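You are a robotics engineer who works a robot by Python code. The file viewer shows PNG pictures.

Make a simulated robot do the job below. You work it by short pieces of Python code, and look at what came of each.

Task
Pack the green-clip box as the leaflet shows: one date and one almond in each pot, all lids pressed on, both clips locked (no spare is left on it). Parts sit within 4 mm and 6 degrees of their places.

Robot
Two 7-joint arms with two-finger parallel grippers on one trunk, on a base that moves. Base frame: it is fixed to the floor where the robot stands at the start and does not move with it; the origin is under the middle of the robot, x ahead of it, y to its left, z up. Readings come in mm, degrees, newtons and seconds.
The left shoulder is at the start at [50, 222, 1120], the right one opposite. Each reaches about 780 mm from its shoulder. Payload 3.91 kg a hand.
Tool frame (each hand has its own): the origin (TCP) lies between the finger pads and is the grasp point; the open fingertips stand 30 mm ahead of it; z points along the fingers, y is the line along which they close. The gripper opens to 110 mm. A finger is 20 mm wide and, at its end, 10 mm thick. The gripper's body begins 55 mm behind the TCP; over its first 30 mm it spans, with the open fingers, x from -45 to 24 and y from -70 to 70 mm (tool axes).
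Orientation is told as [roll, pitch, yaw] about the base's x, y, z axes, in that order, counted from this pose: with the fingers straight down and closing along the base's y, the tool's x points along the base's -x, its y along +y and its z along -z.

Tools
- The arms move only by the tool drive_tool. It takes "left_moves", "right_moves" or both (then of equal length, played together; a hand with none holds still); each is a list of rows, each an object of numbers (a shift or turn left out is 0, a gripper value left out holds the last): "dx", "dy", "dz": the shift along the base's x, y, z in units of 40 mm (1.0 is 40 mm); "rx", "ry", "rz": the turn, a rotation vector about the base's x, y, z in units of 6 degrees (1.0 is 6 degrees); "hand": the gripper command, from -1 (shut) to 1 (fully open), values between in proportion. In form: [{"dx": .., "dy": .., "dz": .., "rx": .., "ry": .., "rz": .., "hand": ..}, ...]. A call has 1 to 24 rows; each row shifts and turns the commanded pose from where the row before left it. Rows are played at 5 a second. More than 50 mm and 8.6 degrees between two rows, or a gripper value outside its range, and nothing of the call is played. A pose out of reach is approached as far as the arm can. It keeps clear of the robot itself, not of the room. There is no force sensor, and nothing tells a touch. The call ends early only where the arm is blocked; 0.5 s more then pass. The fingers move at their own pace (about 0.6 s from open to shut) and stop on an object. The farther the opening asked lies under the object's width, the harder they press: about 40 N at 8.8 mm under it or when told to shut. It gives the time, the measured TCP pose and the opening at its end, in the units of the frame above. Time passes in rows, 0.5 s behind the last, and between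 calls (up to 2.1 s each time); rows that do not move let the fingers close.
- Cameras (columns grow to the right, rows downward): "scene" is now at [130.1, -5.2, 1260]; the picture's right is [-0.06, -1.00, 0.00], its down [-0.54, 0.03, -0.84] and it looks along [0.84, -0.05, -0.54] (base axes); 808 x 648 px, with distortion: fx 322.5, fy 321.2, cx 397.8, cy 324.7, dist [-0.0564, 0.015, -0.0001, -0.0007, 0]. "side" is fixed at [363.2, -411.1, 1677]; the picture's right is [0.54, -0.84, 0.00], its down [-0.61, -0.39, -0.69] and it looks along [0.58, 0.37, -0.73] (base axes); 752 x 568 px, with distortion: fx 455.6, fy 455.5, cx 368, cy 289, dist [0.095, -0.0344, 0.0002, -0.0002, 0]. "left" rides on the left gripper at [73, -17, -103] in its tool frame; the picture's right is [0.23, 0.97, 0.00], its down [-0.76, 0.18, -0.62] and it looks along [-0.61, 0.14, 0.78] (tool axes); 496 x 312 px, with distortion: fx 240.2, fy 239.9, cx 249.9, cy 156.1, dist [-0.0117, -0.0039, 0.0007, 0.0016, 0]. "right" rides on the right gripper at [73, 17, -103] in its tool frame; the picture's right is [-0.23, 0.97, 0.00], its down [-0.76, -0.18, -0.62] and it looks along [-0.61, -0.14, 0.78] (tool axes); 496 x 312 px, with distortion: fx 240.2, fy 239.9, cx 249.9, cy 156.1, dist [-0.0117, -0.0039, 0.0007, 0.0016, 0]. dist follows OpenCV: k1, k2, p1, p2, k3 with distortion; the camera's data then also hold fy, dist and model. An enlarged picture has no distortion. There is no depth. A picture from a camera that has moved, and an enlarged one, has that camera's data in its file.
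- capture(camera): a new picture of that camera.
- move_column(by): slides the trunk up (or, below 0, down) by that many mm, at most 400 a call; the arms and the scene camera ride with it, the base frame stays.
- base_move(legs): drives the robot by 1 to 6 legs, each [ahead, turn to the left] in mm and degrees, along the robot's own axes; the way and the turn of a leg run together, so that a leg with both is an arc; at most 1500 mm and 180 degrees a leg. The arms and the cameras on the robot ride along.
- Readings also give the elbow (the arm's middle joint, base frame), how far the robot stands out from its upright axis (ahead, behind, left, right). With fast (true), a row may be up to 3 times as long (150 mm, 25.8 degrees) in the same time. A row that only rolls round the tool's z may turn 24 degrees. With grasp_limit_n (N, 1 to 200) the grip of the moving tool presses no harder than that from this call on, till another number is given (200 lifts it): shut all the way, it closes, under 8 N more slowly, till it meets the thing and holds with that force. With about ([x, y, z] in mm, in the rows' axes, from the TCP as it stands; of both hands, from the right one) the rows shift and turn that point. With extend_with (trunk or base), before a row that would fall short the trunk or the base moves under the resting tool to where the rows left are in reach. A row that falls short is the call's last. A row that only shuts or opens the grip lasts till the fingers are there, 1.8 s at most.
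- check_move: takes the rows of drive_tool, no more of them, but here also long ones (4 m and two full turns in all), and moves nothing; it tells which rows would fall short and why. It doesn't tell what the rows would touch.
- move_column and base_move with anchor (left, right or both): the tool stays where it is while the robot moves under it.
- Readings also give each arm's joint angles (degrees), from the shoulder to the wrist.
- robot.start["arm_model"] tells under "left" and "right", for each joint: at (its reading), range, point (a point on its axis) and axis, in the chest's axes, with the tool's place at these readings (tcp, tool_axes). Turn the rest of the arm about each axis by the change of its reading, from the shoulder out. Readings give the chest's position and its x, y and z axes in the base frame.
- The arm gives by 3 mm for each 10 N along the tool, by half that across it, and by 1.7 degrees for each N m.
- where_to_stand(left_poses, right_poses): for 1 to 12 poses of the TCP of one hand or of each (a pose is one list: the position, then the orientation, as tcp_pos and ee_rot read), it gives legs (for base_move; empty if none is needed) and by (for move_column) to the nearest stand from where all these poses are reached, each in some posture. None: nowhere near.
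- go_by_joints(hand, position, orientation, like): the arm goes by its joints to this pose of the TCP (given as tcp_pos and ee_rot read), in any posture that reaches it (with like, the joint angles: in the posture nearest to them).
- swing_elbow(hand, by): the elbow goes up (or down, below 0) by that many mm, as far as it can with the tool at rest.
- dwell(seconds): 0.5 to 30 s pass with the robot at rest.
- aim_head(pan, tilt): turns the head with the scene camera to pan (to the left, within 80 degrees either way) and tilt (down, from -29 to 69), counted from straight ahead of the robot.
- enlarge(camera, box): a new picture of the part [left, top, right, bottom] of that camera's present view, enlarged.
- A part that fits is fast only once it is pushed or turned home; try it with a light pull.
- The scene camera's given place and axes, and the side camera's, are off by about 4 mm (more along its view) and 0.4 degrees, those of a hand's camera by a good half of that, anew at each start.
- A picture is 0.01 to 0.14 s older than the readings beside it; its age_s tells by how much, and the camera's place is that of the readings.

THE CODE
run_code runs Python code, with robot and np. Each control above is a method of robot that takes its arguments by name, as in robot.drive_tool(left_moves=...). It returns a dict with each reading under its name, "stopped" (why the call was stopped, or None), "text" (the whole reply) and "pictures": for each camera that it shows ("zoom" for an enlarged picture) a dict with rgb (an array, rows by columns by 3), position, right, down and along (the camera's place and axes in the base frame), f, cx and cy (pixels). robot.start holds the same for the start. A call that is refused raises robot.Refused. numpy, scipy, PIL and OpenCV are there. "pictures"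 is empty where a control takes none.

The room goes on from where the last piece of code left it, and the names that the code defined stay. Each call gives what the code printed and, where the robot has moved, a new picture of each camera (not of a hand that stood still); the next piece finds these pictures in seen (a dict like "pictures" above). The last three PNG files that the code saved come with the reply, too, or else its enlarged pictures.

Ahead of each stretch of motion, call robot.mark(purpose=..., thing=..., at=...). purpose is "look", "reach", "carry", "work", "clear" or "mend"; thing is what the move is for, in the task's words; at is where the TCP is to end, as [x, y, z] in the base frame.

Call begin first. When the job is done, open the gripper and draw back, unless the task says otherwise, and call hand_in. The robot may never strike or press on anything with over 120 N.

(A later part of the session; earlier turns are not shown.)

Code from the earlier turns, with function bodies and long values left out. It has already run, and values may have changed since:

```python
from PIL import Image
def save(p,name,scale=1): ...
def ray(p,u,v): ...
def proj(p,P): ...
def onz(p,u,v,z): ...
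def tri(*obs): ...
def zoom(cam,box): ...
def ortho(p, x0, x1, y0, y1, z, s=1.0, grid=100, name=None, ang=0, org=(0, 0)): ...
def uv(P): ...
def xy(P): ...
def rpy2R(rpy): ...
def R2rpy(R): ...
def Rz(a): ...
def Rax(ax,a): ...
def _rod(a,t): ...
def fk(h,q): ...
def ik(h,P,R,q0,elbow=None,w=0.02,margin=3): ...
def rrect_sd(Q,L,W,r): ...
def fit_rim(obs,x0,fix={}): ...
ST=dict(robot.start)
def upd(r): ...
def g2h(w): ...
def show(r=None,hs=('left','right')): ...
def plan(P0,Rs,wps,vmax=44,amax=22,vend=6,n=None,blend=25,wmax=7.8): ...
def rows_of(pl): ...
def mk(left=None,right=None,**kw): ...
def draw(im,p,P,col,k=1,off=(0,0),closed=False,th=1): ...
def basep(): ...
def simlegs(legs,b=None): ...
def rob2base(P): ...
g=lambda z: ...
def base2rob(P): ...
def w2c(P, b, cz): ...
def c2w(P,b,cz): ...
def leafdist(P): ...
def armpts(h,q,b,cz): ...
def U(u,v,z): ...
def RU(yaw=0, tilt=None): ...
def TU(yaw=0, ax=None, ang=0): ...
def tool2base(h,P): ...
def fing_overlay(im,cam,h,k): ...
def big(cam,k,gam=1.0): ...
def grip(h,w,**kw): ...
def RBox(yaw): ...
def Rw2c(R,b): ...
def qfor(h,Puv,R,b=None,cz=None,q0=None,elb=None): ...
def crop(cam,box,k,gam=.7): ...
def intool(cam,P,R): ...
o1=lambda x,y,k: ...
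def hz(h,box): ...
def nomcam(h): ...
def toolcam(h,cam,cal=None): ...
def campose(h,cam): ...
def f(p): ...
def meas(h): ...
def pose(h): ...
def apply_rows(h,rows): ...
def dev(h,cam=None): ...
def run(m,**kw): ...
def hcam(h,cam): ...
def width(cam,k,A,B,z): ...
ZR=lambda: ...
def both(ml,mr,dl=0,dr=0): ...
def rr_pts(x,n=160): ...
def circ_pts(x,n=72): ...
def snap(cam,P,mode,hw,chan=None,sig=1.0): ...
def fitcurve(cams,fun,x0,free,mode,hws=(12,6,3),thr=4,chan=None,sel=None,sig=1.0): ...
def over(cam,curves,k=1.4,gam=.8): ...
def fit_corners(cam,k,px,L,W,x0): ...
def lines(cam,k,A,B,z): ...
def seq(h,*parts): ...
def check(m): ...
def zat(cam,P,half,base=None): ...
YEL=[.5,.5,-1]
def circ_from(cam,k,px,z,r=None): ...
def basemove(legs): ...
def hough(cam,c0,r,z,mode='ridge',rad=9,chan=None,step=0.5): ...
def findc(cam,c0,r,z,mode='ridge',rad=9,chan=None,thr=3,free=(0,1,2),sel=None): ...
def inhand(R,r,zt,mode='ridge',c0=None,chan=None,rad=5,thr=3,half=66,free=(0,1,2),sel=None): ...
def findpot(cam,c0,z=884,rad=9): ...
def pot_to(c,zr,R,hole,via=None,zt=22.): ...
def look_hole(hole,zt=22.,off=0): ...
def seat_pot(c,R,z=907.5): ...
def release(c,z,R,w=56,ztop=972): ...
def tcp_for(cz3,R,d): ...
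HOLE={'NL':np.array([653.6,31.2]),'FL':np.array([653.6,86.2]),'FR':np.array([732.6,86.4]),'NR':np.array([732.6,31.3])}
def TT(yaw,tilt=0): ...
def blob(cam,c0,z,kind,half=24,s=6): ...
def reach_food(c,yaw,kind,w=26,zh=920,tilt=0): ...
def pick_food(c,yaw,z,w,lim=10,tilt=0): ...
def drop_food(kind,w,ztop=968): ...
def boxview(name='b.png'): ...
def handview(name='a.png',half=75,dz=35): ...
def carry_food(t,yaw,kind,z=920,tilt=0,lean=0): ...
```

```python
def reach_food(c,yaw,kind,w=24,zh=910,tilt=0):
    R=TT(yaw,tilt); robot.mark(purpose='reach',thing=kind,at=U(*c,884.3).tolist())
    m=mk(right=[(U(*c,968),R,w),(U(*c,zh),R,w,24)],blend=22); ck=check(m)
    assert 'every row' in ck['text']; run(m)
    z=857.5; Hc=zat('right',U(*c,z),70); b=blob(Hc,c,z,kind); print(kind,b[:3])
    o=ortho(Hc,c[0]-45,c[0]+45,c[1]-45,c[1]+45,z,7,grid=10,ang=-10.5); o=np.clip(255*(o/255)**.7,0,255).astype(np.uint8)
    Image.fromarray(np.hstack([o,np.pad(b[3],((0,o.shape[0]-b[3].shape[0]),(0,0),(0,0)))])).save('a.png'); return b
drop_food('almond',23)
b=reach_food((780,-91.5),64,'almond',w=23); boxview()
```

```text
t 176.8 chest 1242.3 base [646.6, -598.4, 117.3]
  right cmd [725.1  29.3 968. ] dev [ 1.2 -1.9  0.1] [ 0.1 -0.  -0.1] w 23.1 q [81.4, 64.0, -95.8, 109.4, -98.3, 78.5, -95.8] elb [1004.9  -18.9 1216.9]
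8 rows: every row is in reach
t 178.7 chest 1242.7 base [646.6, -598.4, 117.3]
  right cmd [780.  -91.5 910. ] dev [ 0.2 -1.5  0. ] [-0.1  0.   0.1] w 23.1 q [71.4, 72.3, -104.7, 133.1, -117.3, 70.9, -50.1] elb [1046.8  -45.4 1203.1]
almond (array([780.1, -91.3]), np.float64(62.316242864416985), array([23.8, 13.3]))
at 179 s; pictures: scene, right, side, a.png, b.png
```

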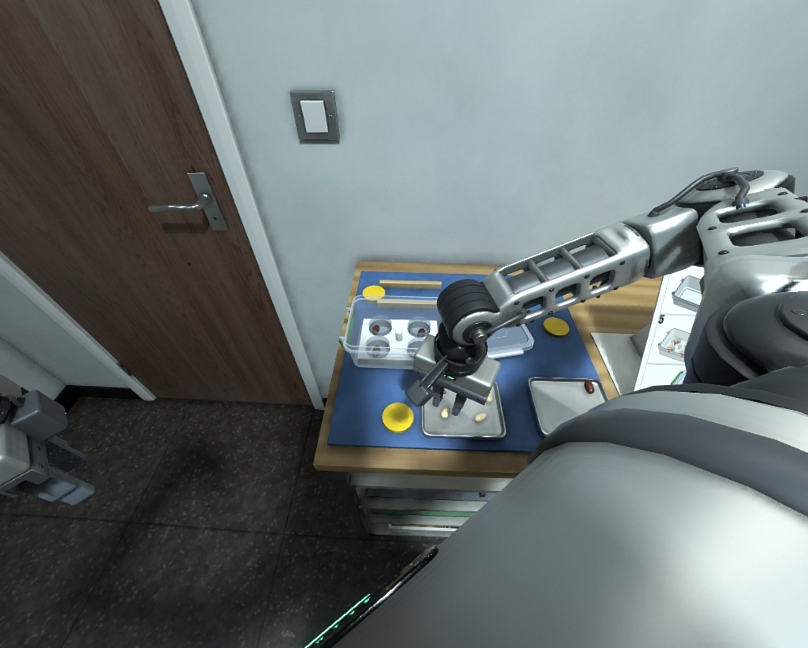

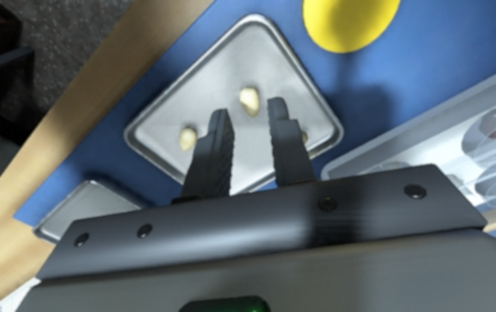

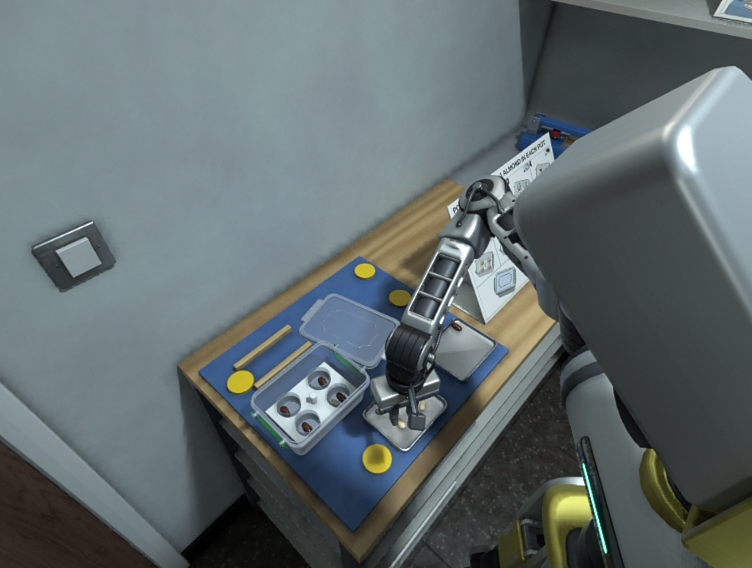

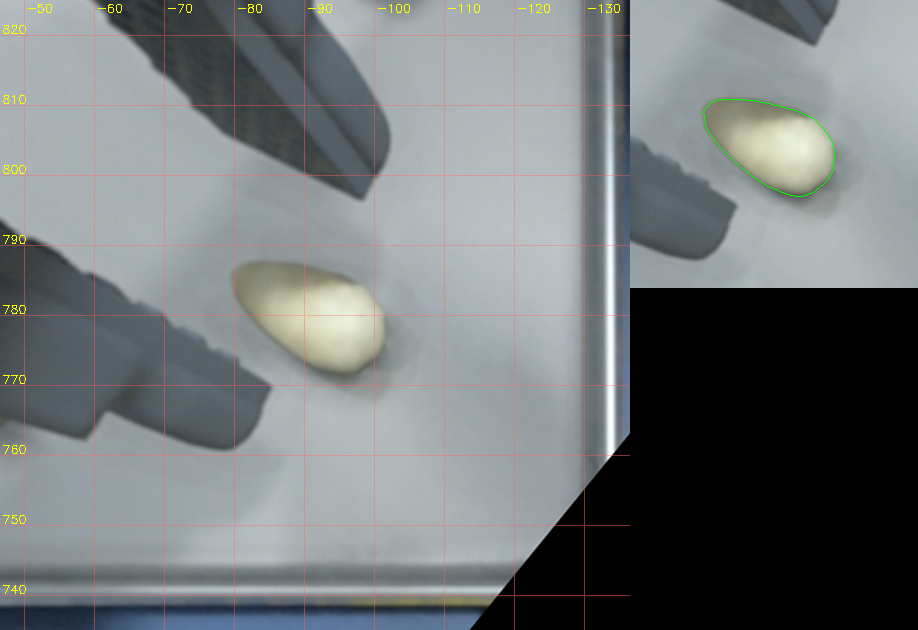

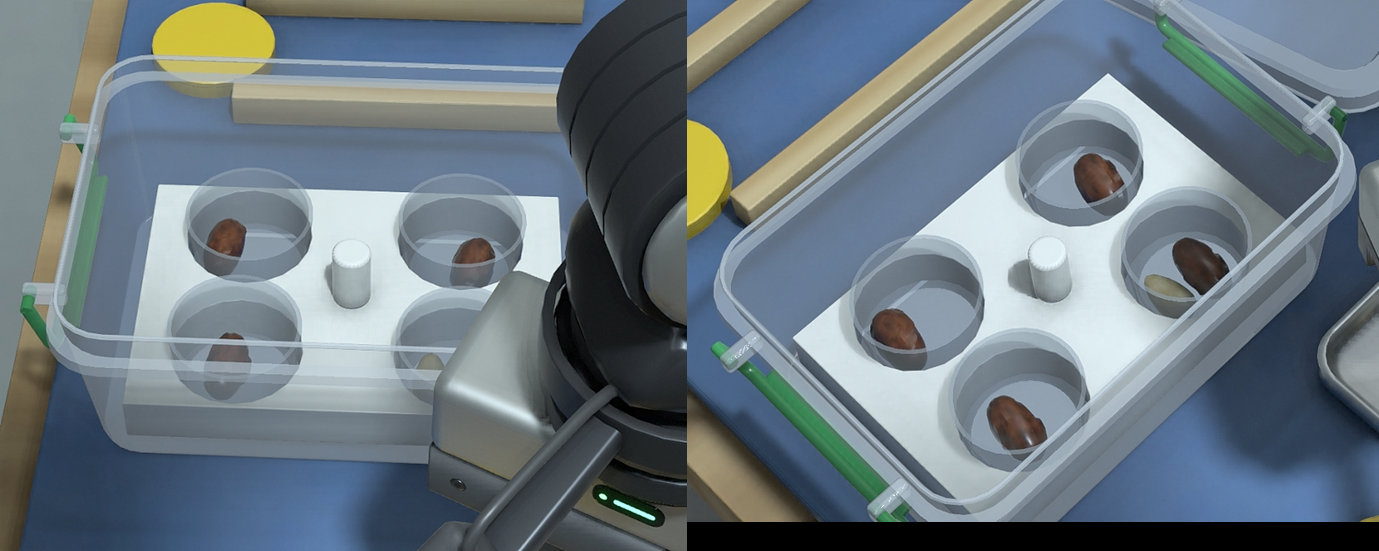

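```python
w=pick_food((779.6,-92.5),63,884.3,23)
if 10.5<w<15: r=carry_food(HOLE['NL']+[9.5,0],85,'almond',z=919); Hc=handview()
```

```text
t 180.5 chest 1242.7 base [646.6, -598.4, 117.3]
  right cmd [779.6 -92.5 884.3] dev [ 1.3 -3.1  0.4] [-0.2  0.   0. ] w 12.6 q [67.8, 70.3, -106.1, 130.2, -121.2, 67.9, -48.0] elb [1040.7  -41.6 1197. ]
11 rows: every row is in reach
t 183.2 chest 1242.5 base [646.6, -598.4, 117.3]
  right cmd [663.1  31.2 919. ] dev [-2.6 -1.2 -0.3] [-0.1  0.2 -0.1] w 12.7 q [77.0, 49.9, -97.9, 96.8, -100.7, 73.3, -88.0] elb [ 936.7   -6.1 1194.2]
at 183 s; pictures: scene, right, side, a.png
```

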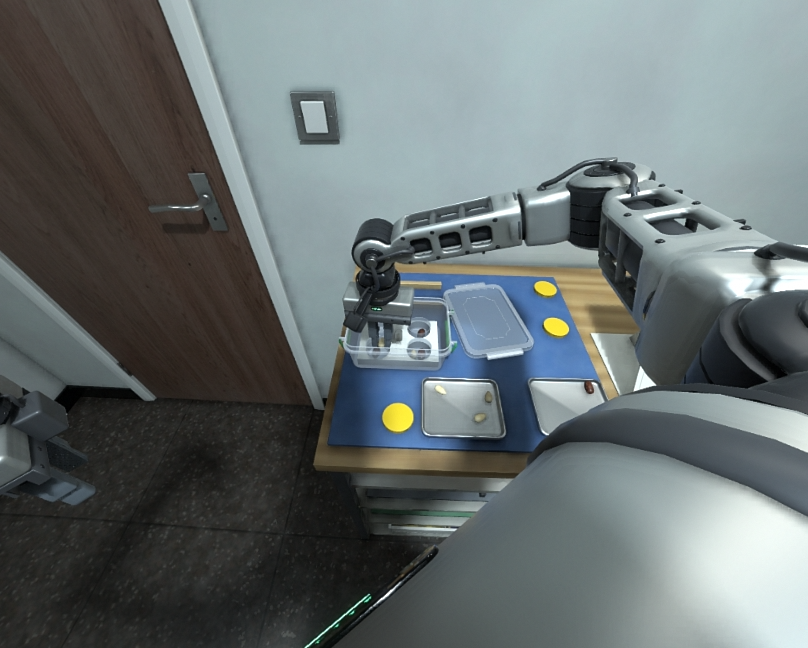

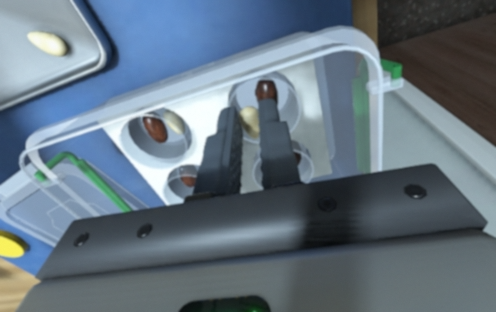

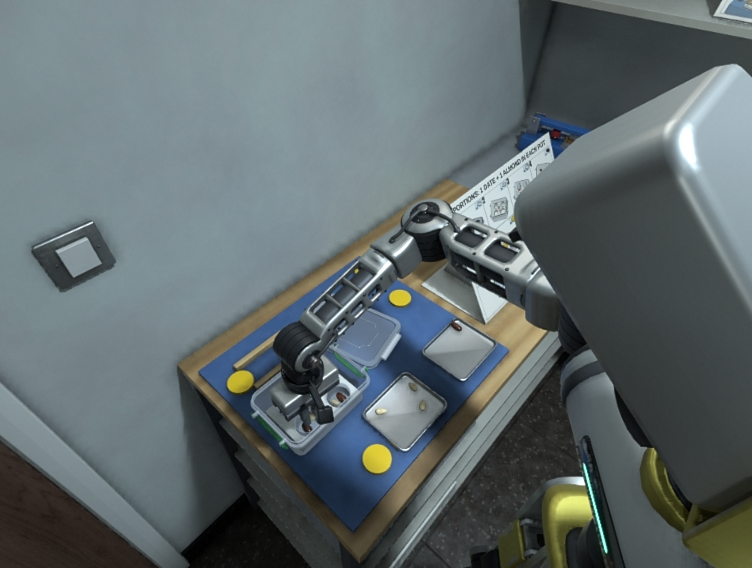

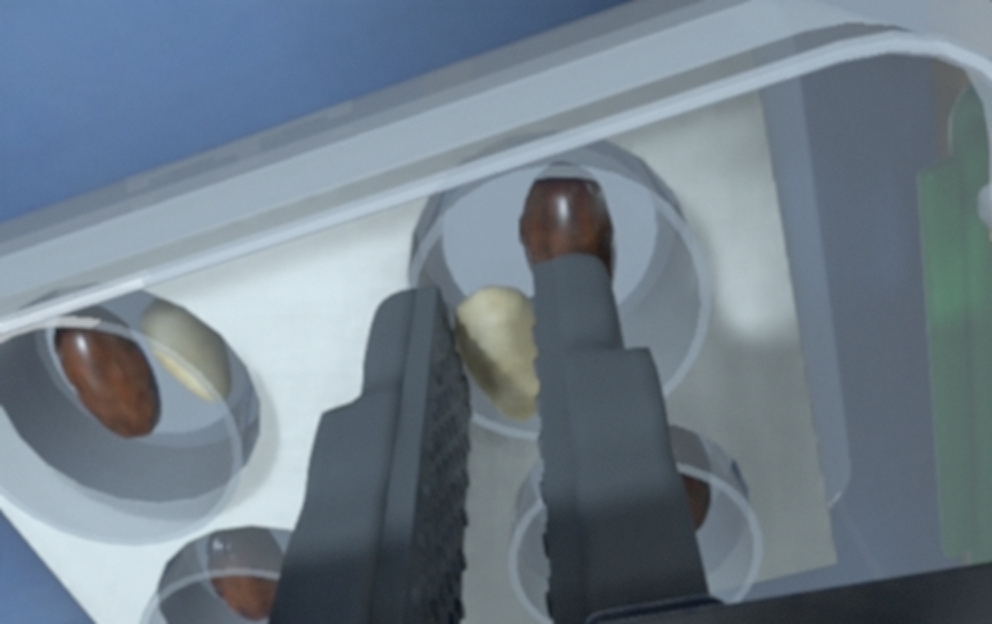

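```python
drop_food('almond',22)
b=reach_food((773,-46),125,'almond',w=22); boxview()
```

```text
t 184.6 chest 1242.5 base [646.6, -598.4, 117.3]
  right cmd [663.1  31.2 968. ] dev [ 0.5  1.5 -0.4] [-0.1  0.3 -0.1] w 21.6 q [81.8, 52.2, -95.2, 100.4, -97.1, 79.3, -87.8] elb [ 947.6   -4.1 1214.8]
9 rows: every row is in reach
t 186.7 chest 1242.5 base [646.6, -598.4, 117.3]
  right cmd [773. -46. 910.] dev [-1.9 -0.5  0.2] [ 0.2 -0.2 -0.2] w 21.6 q [75.0, 70.9, -104.8, 124.2, -111.4, 69.6, -119.2] elb [1038.4  -41.1 1209.4]
almond (array([774.7, -46.1]), np.float64(137.06951451428378), array([23.7, 13.2]))
at 187 s; pictures: scene, right, side, a.png, b.png
```

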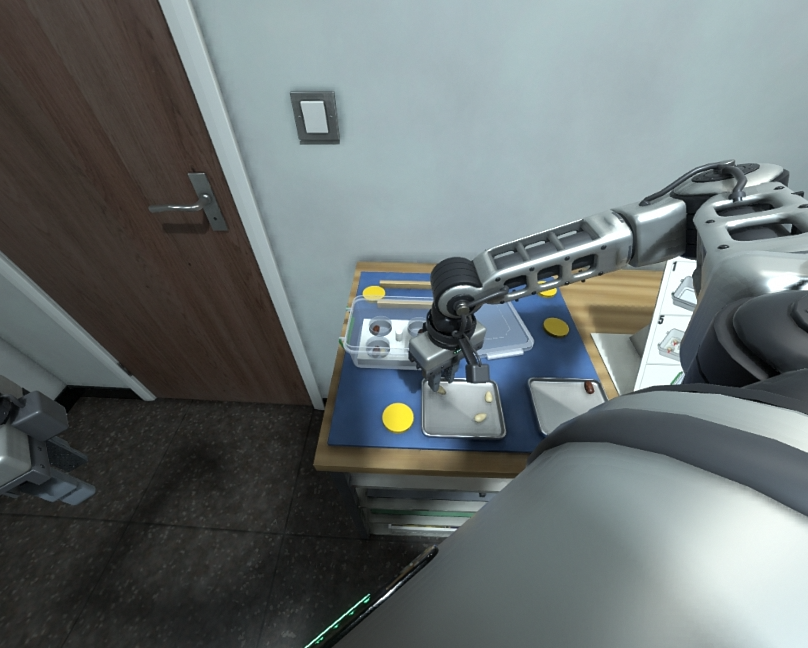

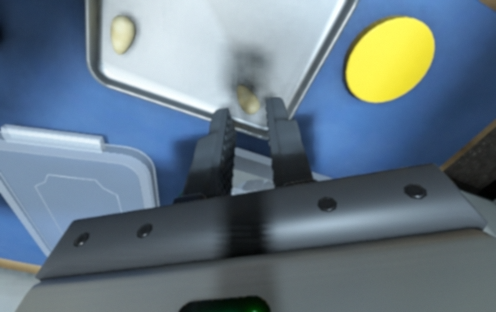

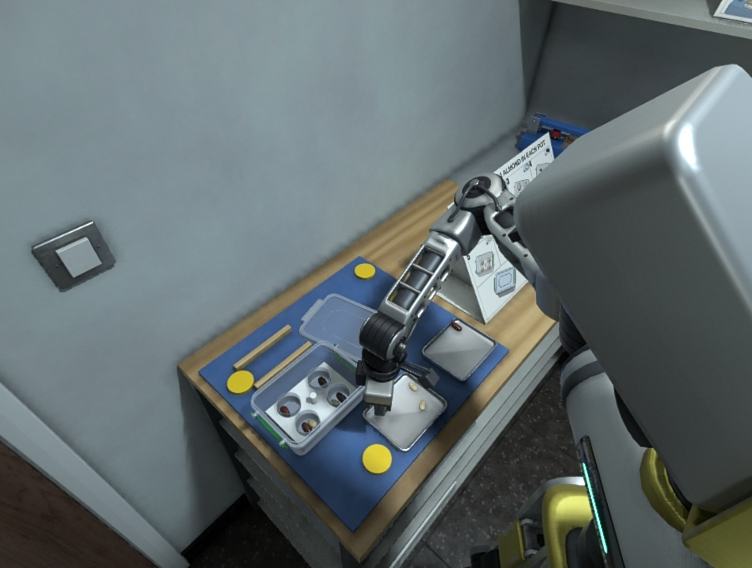

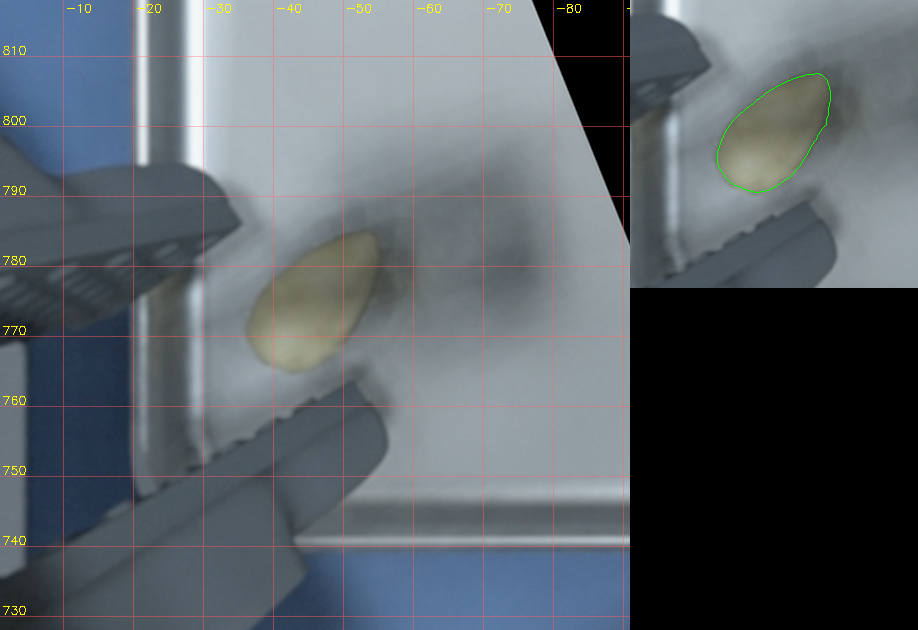

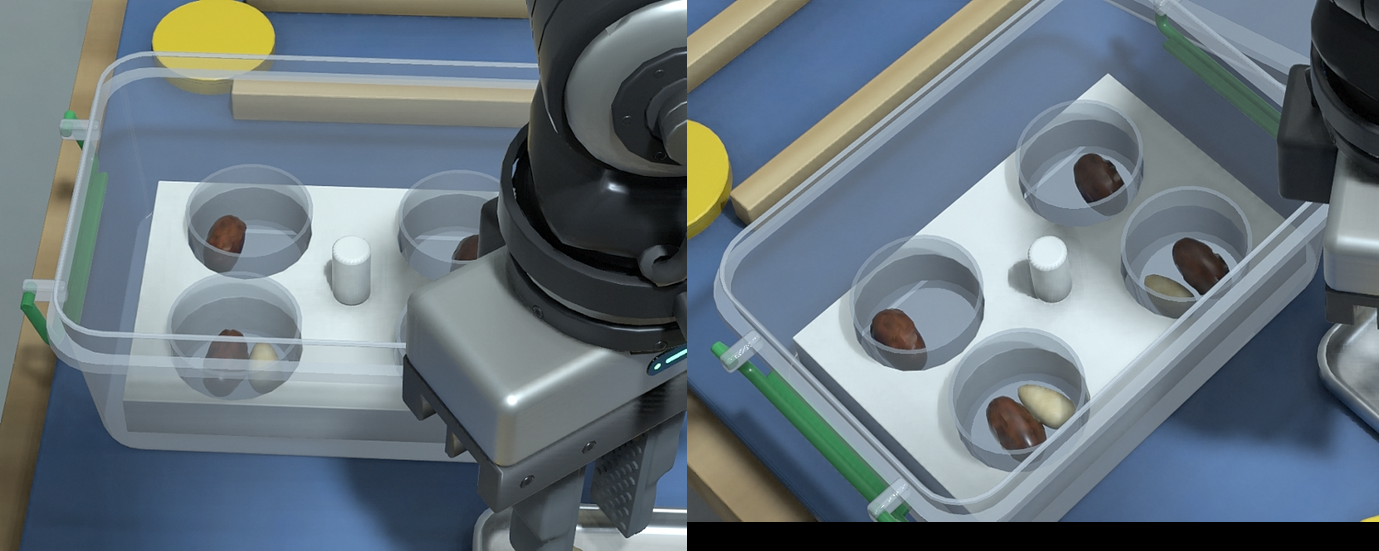

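```python
w=pick_food((775,-47.3),124,884.3,22)
if 10.5<w<16: r=carry_food(HOLE['FL']+[7.5,-1],90,'almond',z=919); Hc=handview()
```

```text
t 188.5 chest 1242.5 base [646.6, -598.4, 117.3]
  right cmd [775.  -47.3 884.3] dev [ 0.5 -1.4  0.7] [ 0.1 -0.3  0.1] w 13.1 q [71.7, 69.8, -106.1, 121.9, -114.7, 66.2, -117.9] elb [1036.6  -39.2 1202. ]
11 rows: every row is in reach
t 191.1 chest 1242.5 base [646.6, -598.4, 117.3]
  right cmd [661.1  85.2 919. ] dev [-0.9 -1.6 -2.8] [-0.1 -0.1  0. ] w 13.0 q [76.7, 47.0, -95.8, 83.3, -97.4, 73.6, -104.4] elb [ 919.5   -2.2 1188.8]
at 191 s; pictures: scene, right, side, a.png
```

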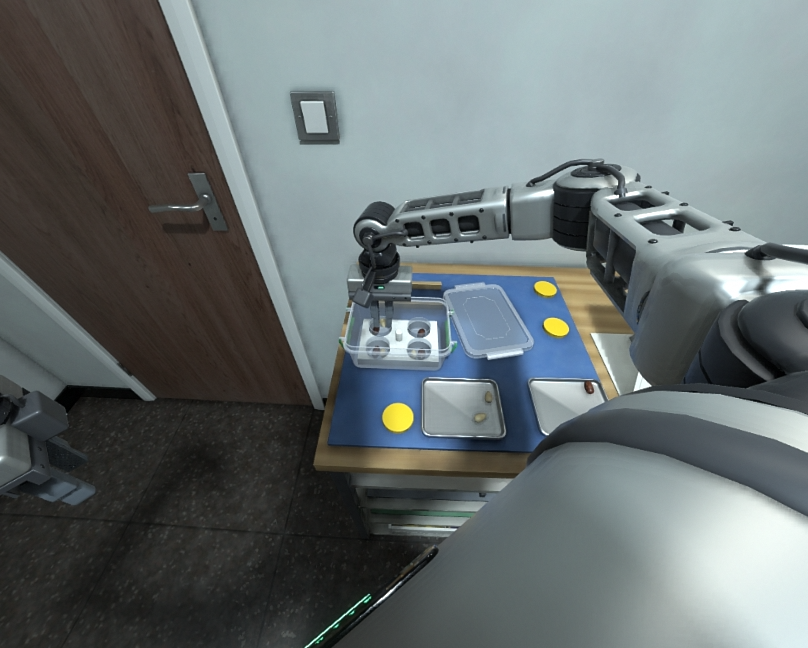

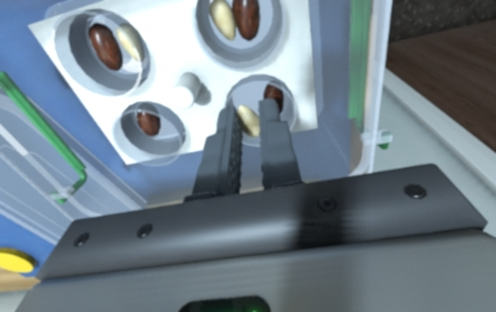

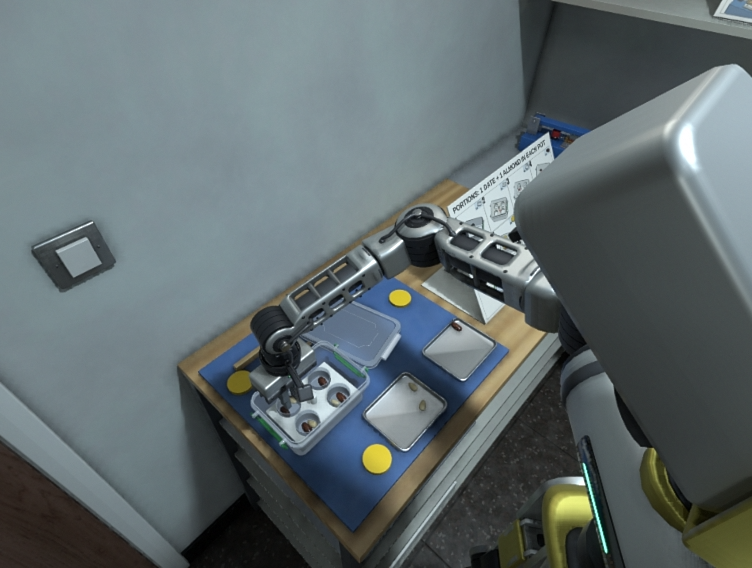

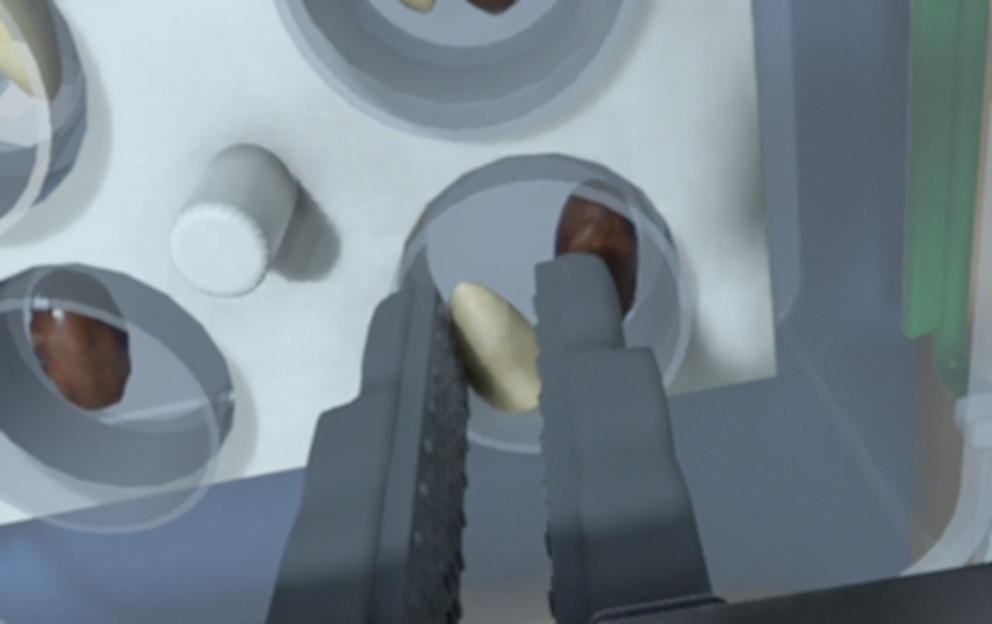

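```python
drop_food('almond',23)
c=(839.5,-97.5); R=TT(34); robot.mark(purpose='reach',thing='almond',at=U(*c,884.3).tolist())
m=mk(right=[(U(815,-60,968),TT(40),23),(U(*c,910),R,23,24)],blend=25); ck=check(m)
if 'every row' in ck['text']:
    run(m); Hc=zat('right',U(*c,857.5),70); b=blob(Hc,c,857.5,'almond'); print(b[:3]); Image.fromarray(b[3]).save('a.png'); boxview()
```

```text
t 192.7 chest 1243.1 base [646.6, -598.4, 117.3]
  right cmd [661.1  85.2 968. ] dev [ 0.5 -0.2 -2.7] [ 0. -0. -0.] w 22.9 q [83.0, 49.2, -95.9, 87.0, -94.1, 78.6, -103.8] elb [ 929.6    0.3 1212.6]
11 rows: every row is in reach
t 195.3 chest 1243.1 base [646.6, -598.4, 117.3]
  right cmd [839.5 -97.5 910. ] dev [ 0.2 -1.2  0.7] [0.  0.1 0.2] w 22.9 q [65.7, 86.0, -103.7, 138.2, -121.3, 67.0, -27.5] elb [1103.2  -88.9 1223.6]
(array([839.2, -97.5]), np.float64(28.856265397594314), array([23.4, 12.7]))
at 195 s; pictures: scene, right, side, a.png, b.png
```

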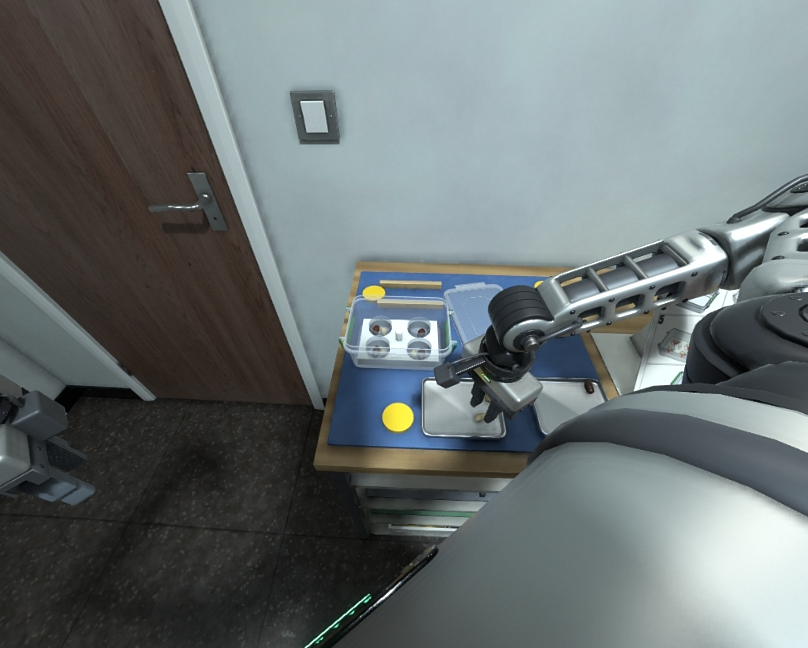

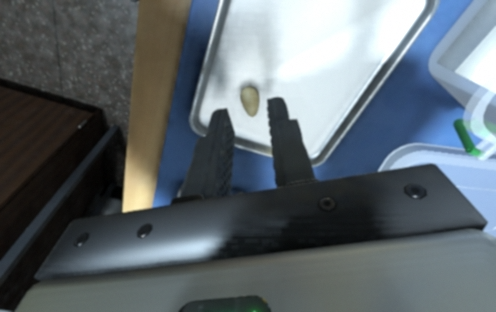

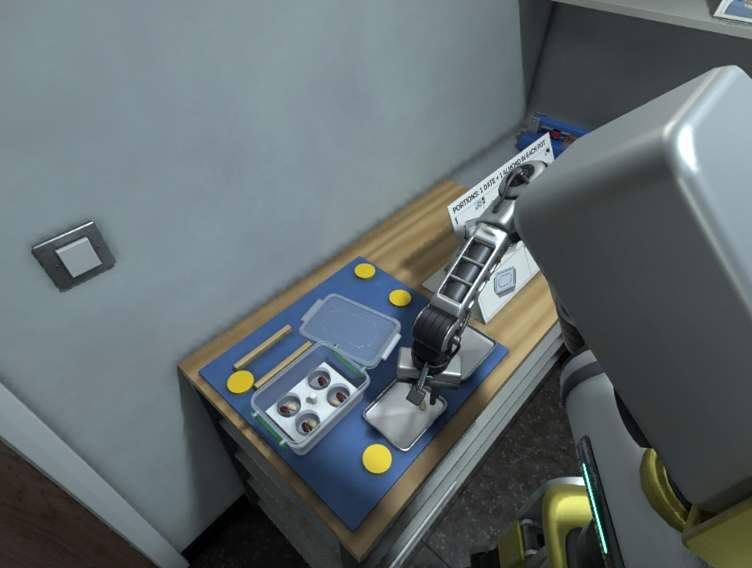

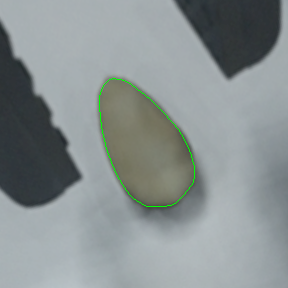

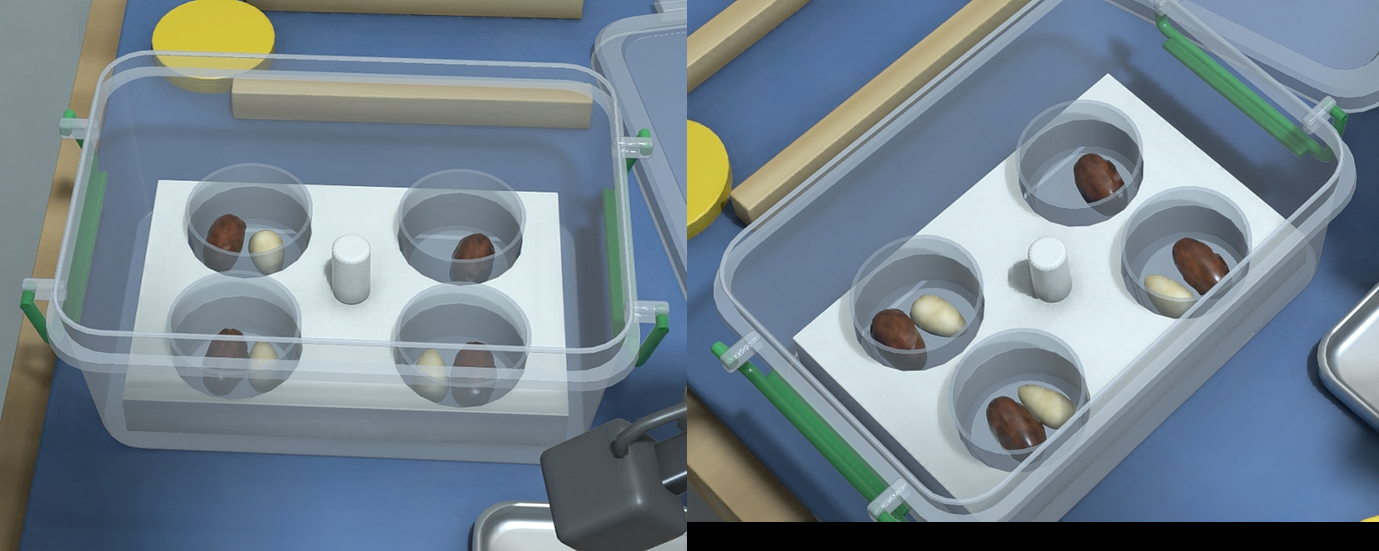

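```python
w=pick_food((838.5,-98),30,884.3,23)
if 10.5<w<16:
    t=HOLE['FR']+[-7,-1.5]; robot.mark(purpose='carry',thing='almond',at=U(*t,919).tolist())
    m=mk(right=[(U(838.5,-98,902),TT(30),None,22),(U(815,-55,980),TT(45),None),(U(*t,980),TT(88),None),(U(*t,919),TT(88),None,26)],blend=22); ck=check(m)
    if 'every row' in ck['text']: run(m); Hc=handview()
```

```text
t 197.3 chest 1243.1 base [646.6, -598.4, 117.3]
  right cmd [838.5 -98.  884.3] dev [-0.2  0.3 -1. ] [-0.1  0.2  0. ] w 12.8 q [62.2, 82.7, -105.3, 134.3, -125.3, 63.5, -21.5] elb [1093.8  -79.9 1209.6]
13 rows: every row is in reach
t 200.4 chest 1243.0 base [646.6, -598.4, 117.3]
  right cmd [725.6  84.9 919. ] dev [ 1.4 -3.2 -1.7] [ 0.1 -0.   0. ] w 12.8 q [76.4, 59.2, -96.9, 93.1, -98.4, 71.8, -104.5] elb [ 983.   -16.  1201.7]
at 200 s; pictures: scene, right, side, a.png
```

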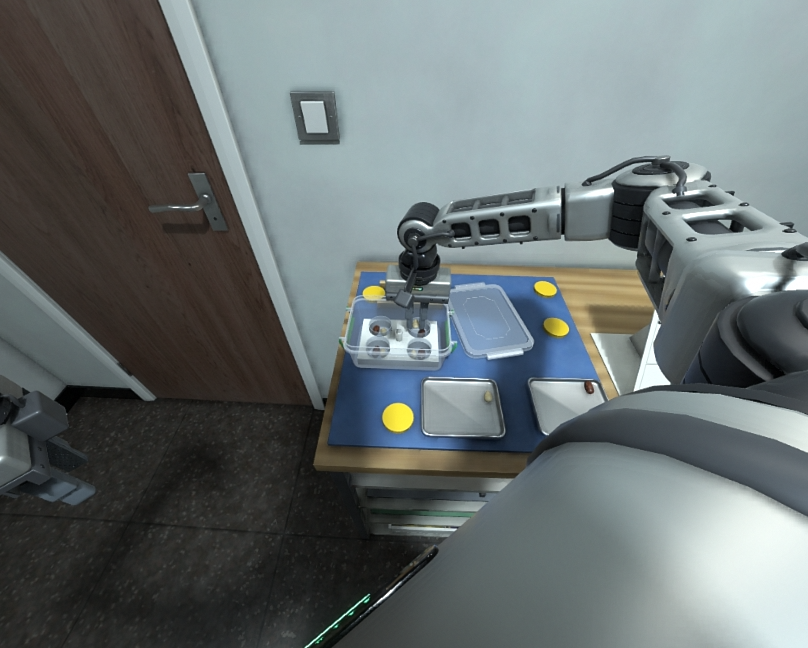

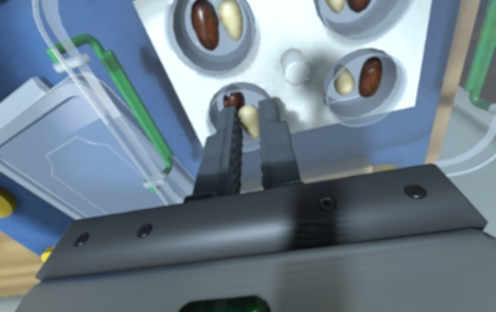

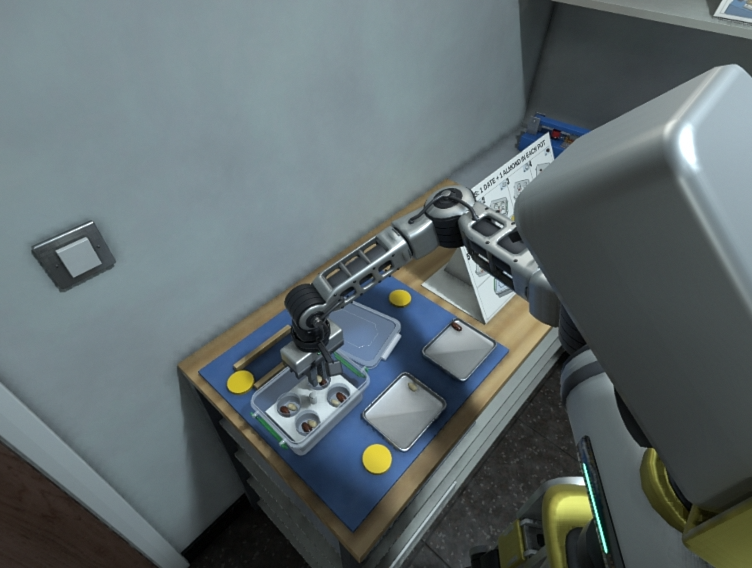

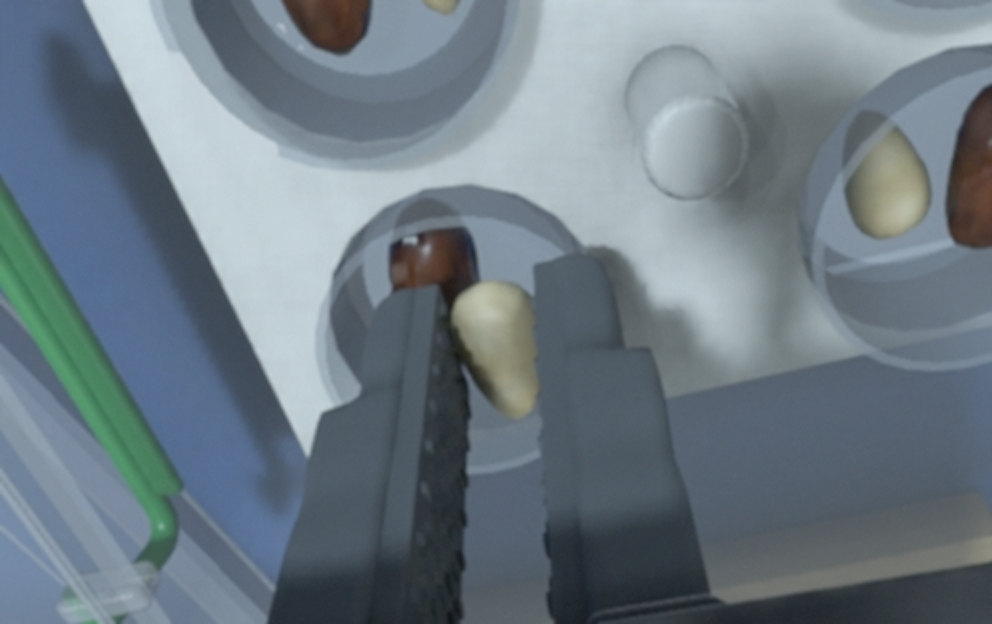

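```python
drop_food('almond',30)
Hm=hz('right',[130,0,400,170]); cs=[]; MAPH={}
for n in HOLE:
    x,e=findc(Hm,HOLE[n],22.7,885.5,'ridge',5,free=(0,1)); y,e2=findc(Hm,HOLE[n],23.1,873.5,'out',5,thr=8); print(n,x,e,y,e2); cs+=[circ_pts(x)]; MAPH[n]=x[:2]
Image.fromarray(over(Hm,cs,2.4)).save('c.png')
LZ=862.
def findlid(cam,c0,z=LZ,rad=9,free=(0,1,2),r=26.,sel=None): return findc(cam,c0,r,z,'in',rad,chan=YEL,thr=10,free=free,sel=sel)
c=(699,-104.5); R=TT(40); robot.mark(purpose='reach',thing='pot lid',at=U(*c,884).tolist())
m=mk(right=[(U(701,-90,968),TT(45),66),(U(*c,912),R,66,24)],blend=25); ck=check(m)
if 'every row' in ck['text']:
    run(m); Hc=zat('right',U(*c,858),66); x,e=findlid(Hc,c); print(x,e); Image.fromarray(over(Hc,[circ_pts(x)],2)).save('a.png'); boxview()
```

```text
t 201.9 chest 1243.0 base [646.6, -598.4, 117.3]
  right cmd [725.6  84.9 968. ] dev [-0.4 -1.7 -1.4] [ 0.1 -0.   0. ] w 29.8 q [81.0, 61.1, -94.1, 96.3, -95.8, 78.4, -104.3] elb [ 989.8  -17.4 1216.9]
NL [653.8  28.8  22.7 885.5] (np.float64(0.2), (4, 10, 1.71)) [655.8  32.8  22.9 873.5] (np.float64(8.3), (15, 20, 0.35))
FL [655.6  87.8  22.7 885.5] (np.float64(3.2), (42, 67, 0.74)) [655.4  87.8  23.2 873.5] (np.float64(11.9), (68, 72, 0.24))
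FR [734.7  88.4  22.7 885.5] (np.float64(3.6), (38, 64, 0.87)) [734.4  88.   23.2 873.5] (np.float64(12.0), (71, 72, 0.24))
NR [737.9  26.2  22.7 885.5] (np.float64(1.6), (9, 26, 1.98)) [734.4  32.7  23.3 873.5] (np.float64(9.6), (43, 43, 0.26))
10 rows: every row is in reach
t 204.3 chest 1240.4 base [646.6, -598.4, 117.3]
  right cmd [ 699.  -104.5  912. ] dev [-1.1 -1.1 -2.3] [0.  0.3 0.1] w 66.1 q [71.5, 54.1, -100.5, 125.9, -114.5, 76.2, -16.6] elb [ 960.5  -11.7 1176.3]
[ 698.8 -103.1   26.1  862. ] (np.float64(12.0), (72, 72, 0.13))
at 204 s; pictures: scene, right, side, c.png, a.png, b.png
```

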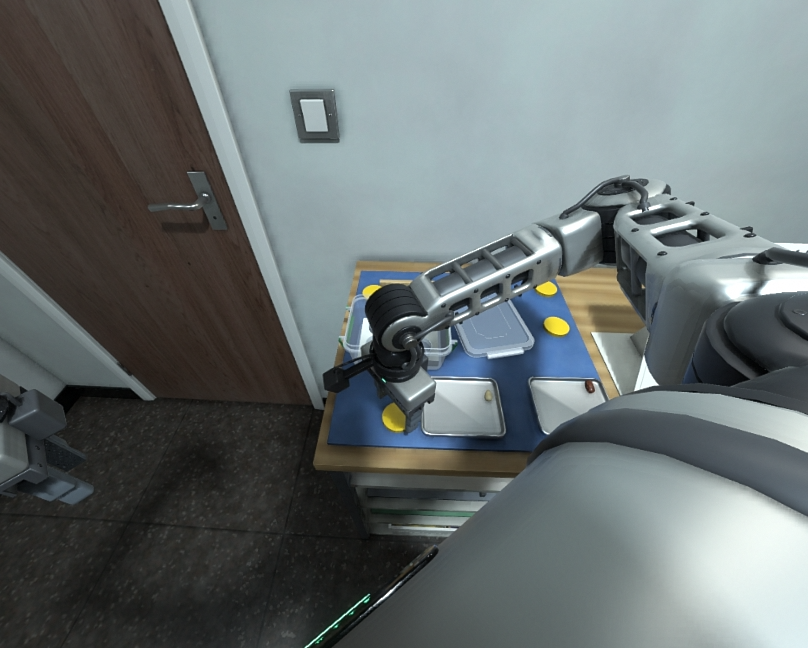

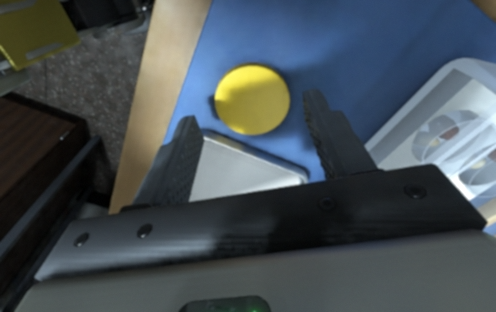

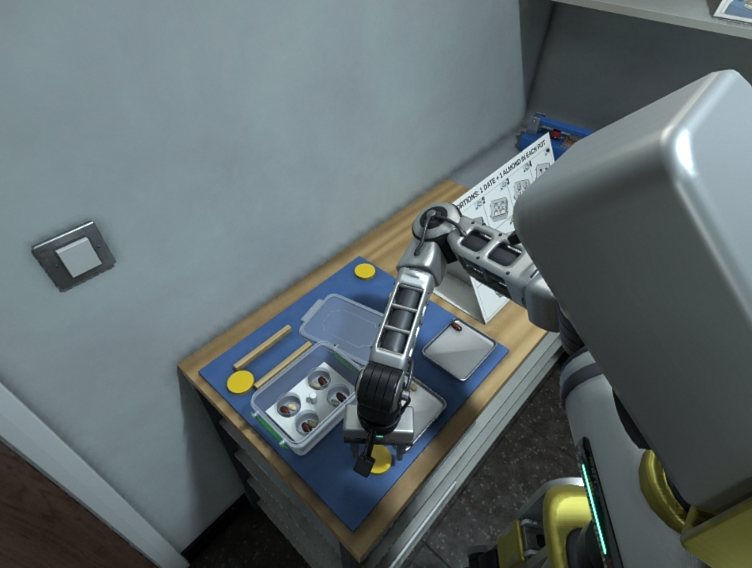

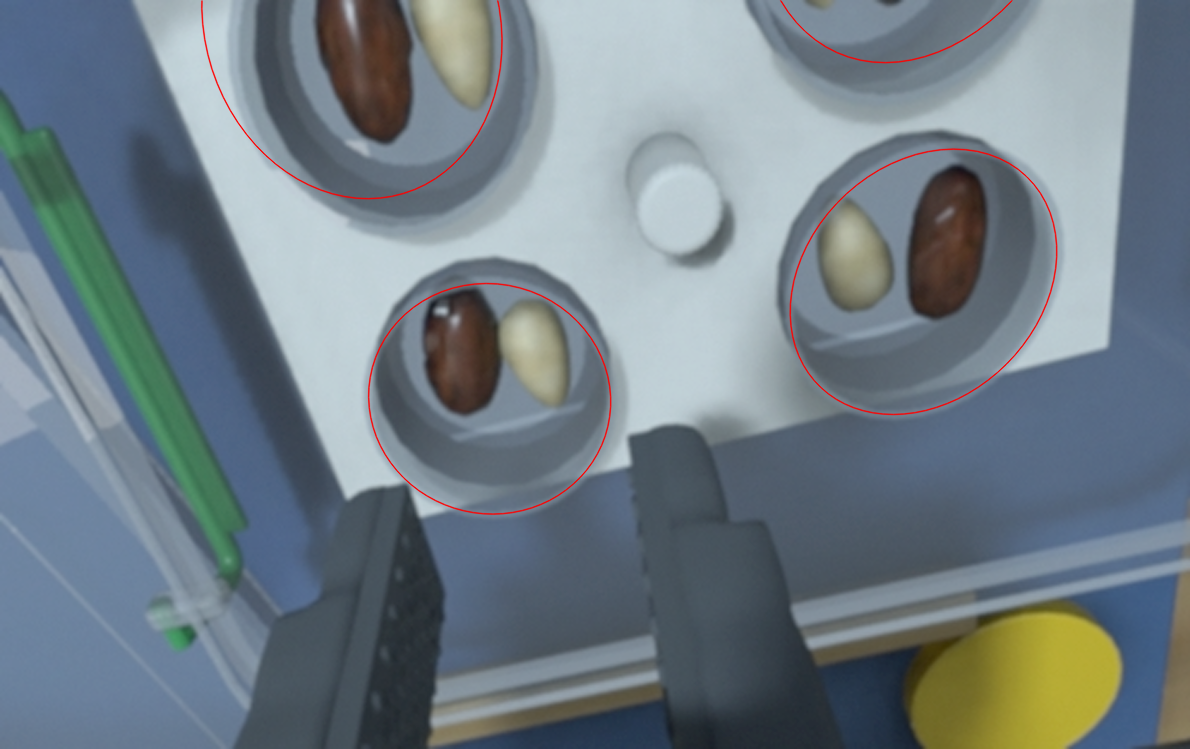

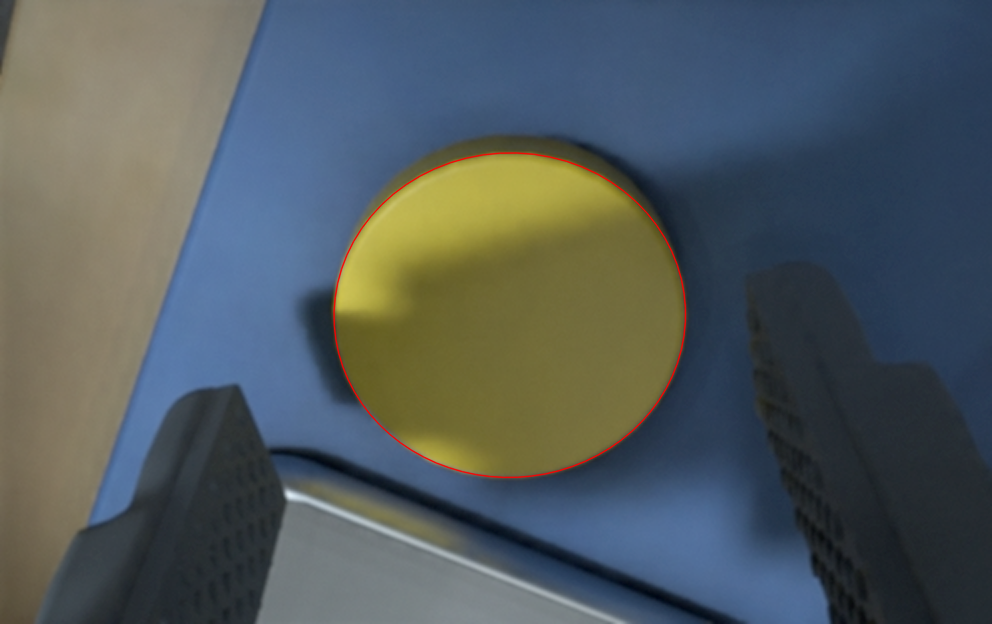

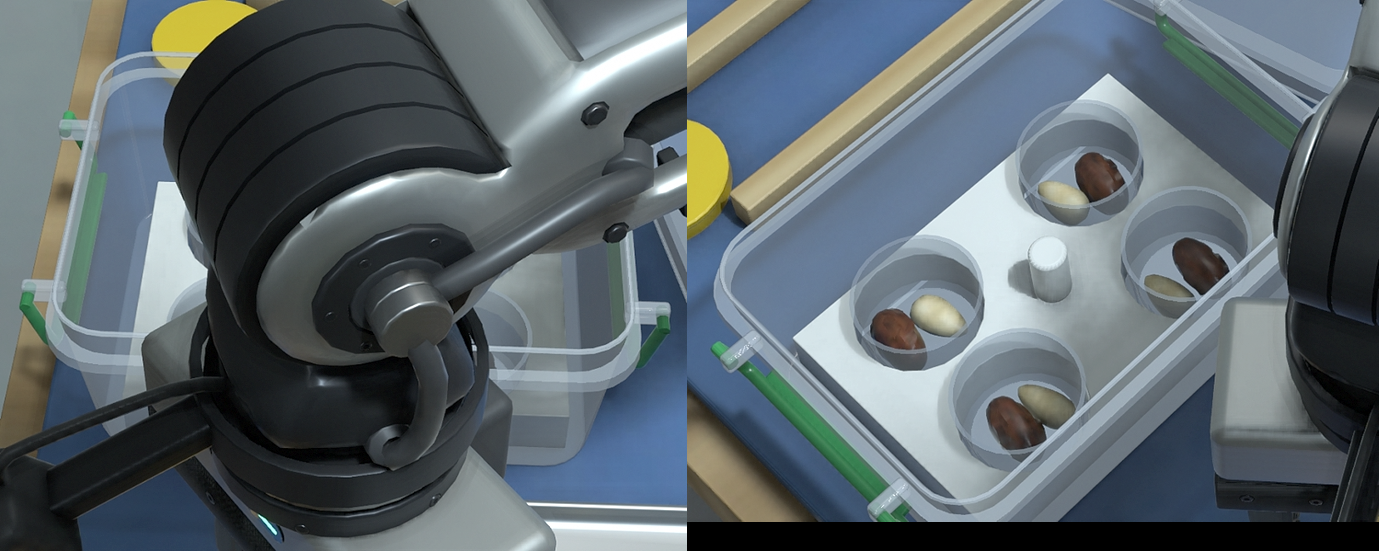

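```python
import inspect
show() if False else None
print(ST['text'] if 'text' in ST else ST.keys())
Hc=handview('a.png',110,50)
boxview('b.png')
c=robot.capture(camera='scene')['pictures']['scene']
Image.fromarray(big(c,1.5,.8)).save('c.png')
```

```text
t: 204.3
left_tcp_pos: [294.4, -329.7, 1021.9]
left_ee_rot: [-0.2, 0.0, 35.7]
left_grip_width: 36.2
left_joint angles: [66.6, 47.6, -67.1, 113.6, 77.8, -100.9, -20.0]
left_elbow: [149.5, -576.6, 1165.1]
right_tcp_pos: [667.0, -231.0, 909.7]
right_ee_rot: [0.2, 0.2, 29.6]
right_grip_width: 66.1
right_joint angles: [71.5, 54.1, -100.5, 125.9, -114.5, 76.2, -16.6]
right_elbow: [942.3, -186.5, 1176.3]
right joints allow a turn about the tool's z of: [220.0, -160.0]
trunk travel left (down, up): [-485.0, -2.0]
robot x, y, heading: [646.6, -598.4, 117.3]
stands out: [460.0, 293.0, 498.0, 514.0]
chest position: [647.1, -598.5, 1240.4]
chest axes: [[-0.4592, 0.8883, 0.0], [-0.8883, -0.4592, 0.0], [0.0, 0.0, 1.0]]
head pan, tilt: [-35.0, 46.9]
at 204 s; pictures: a.png, b.png, c.png
```

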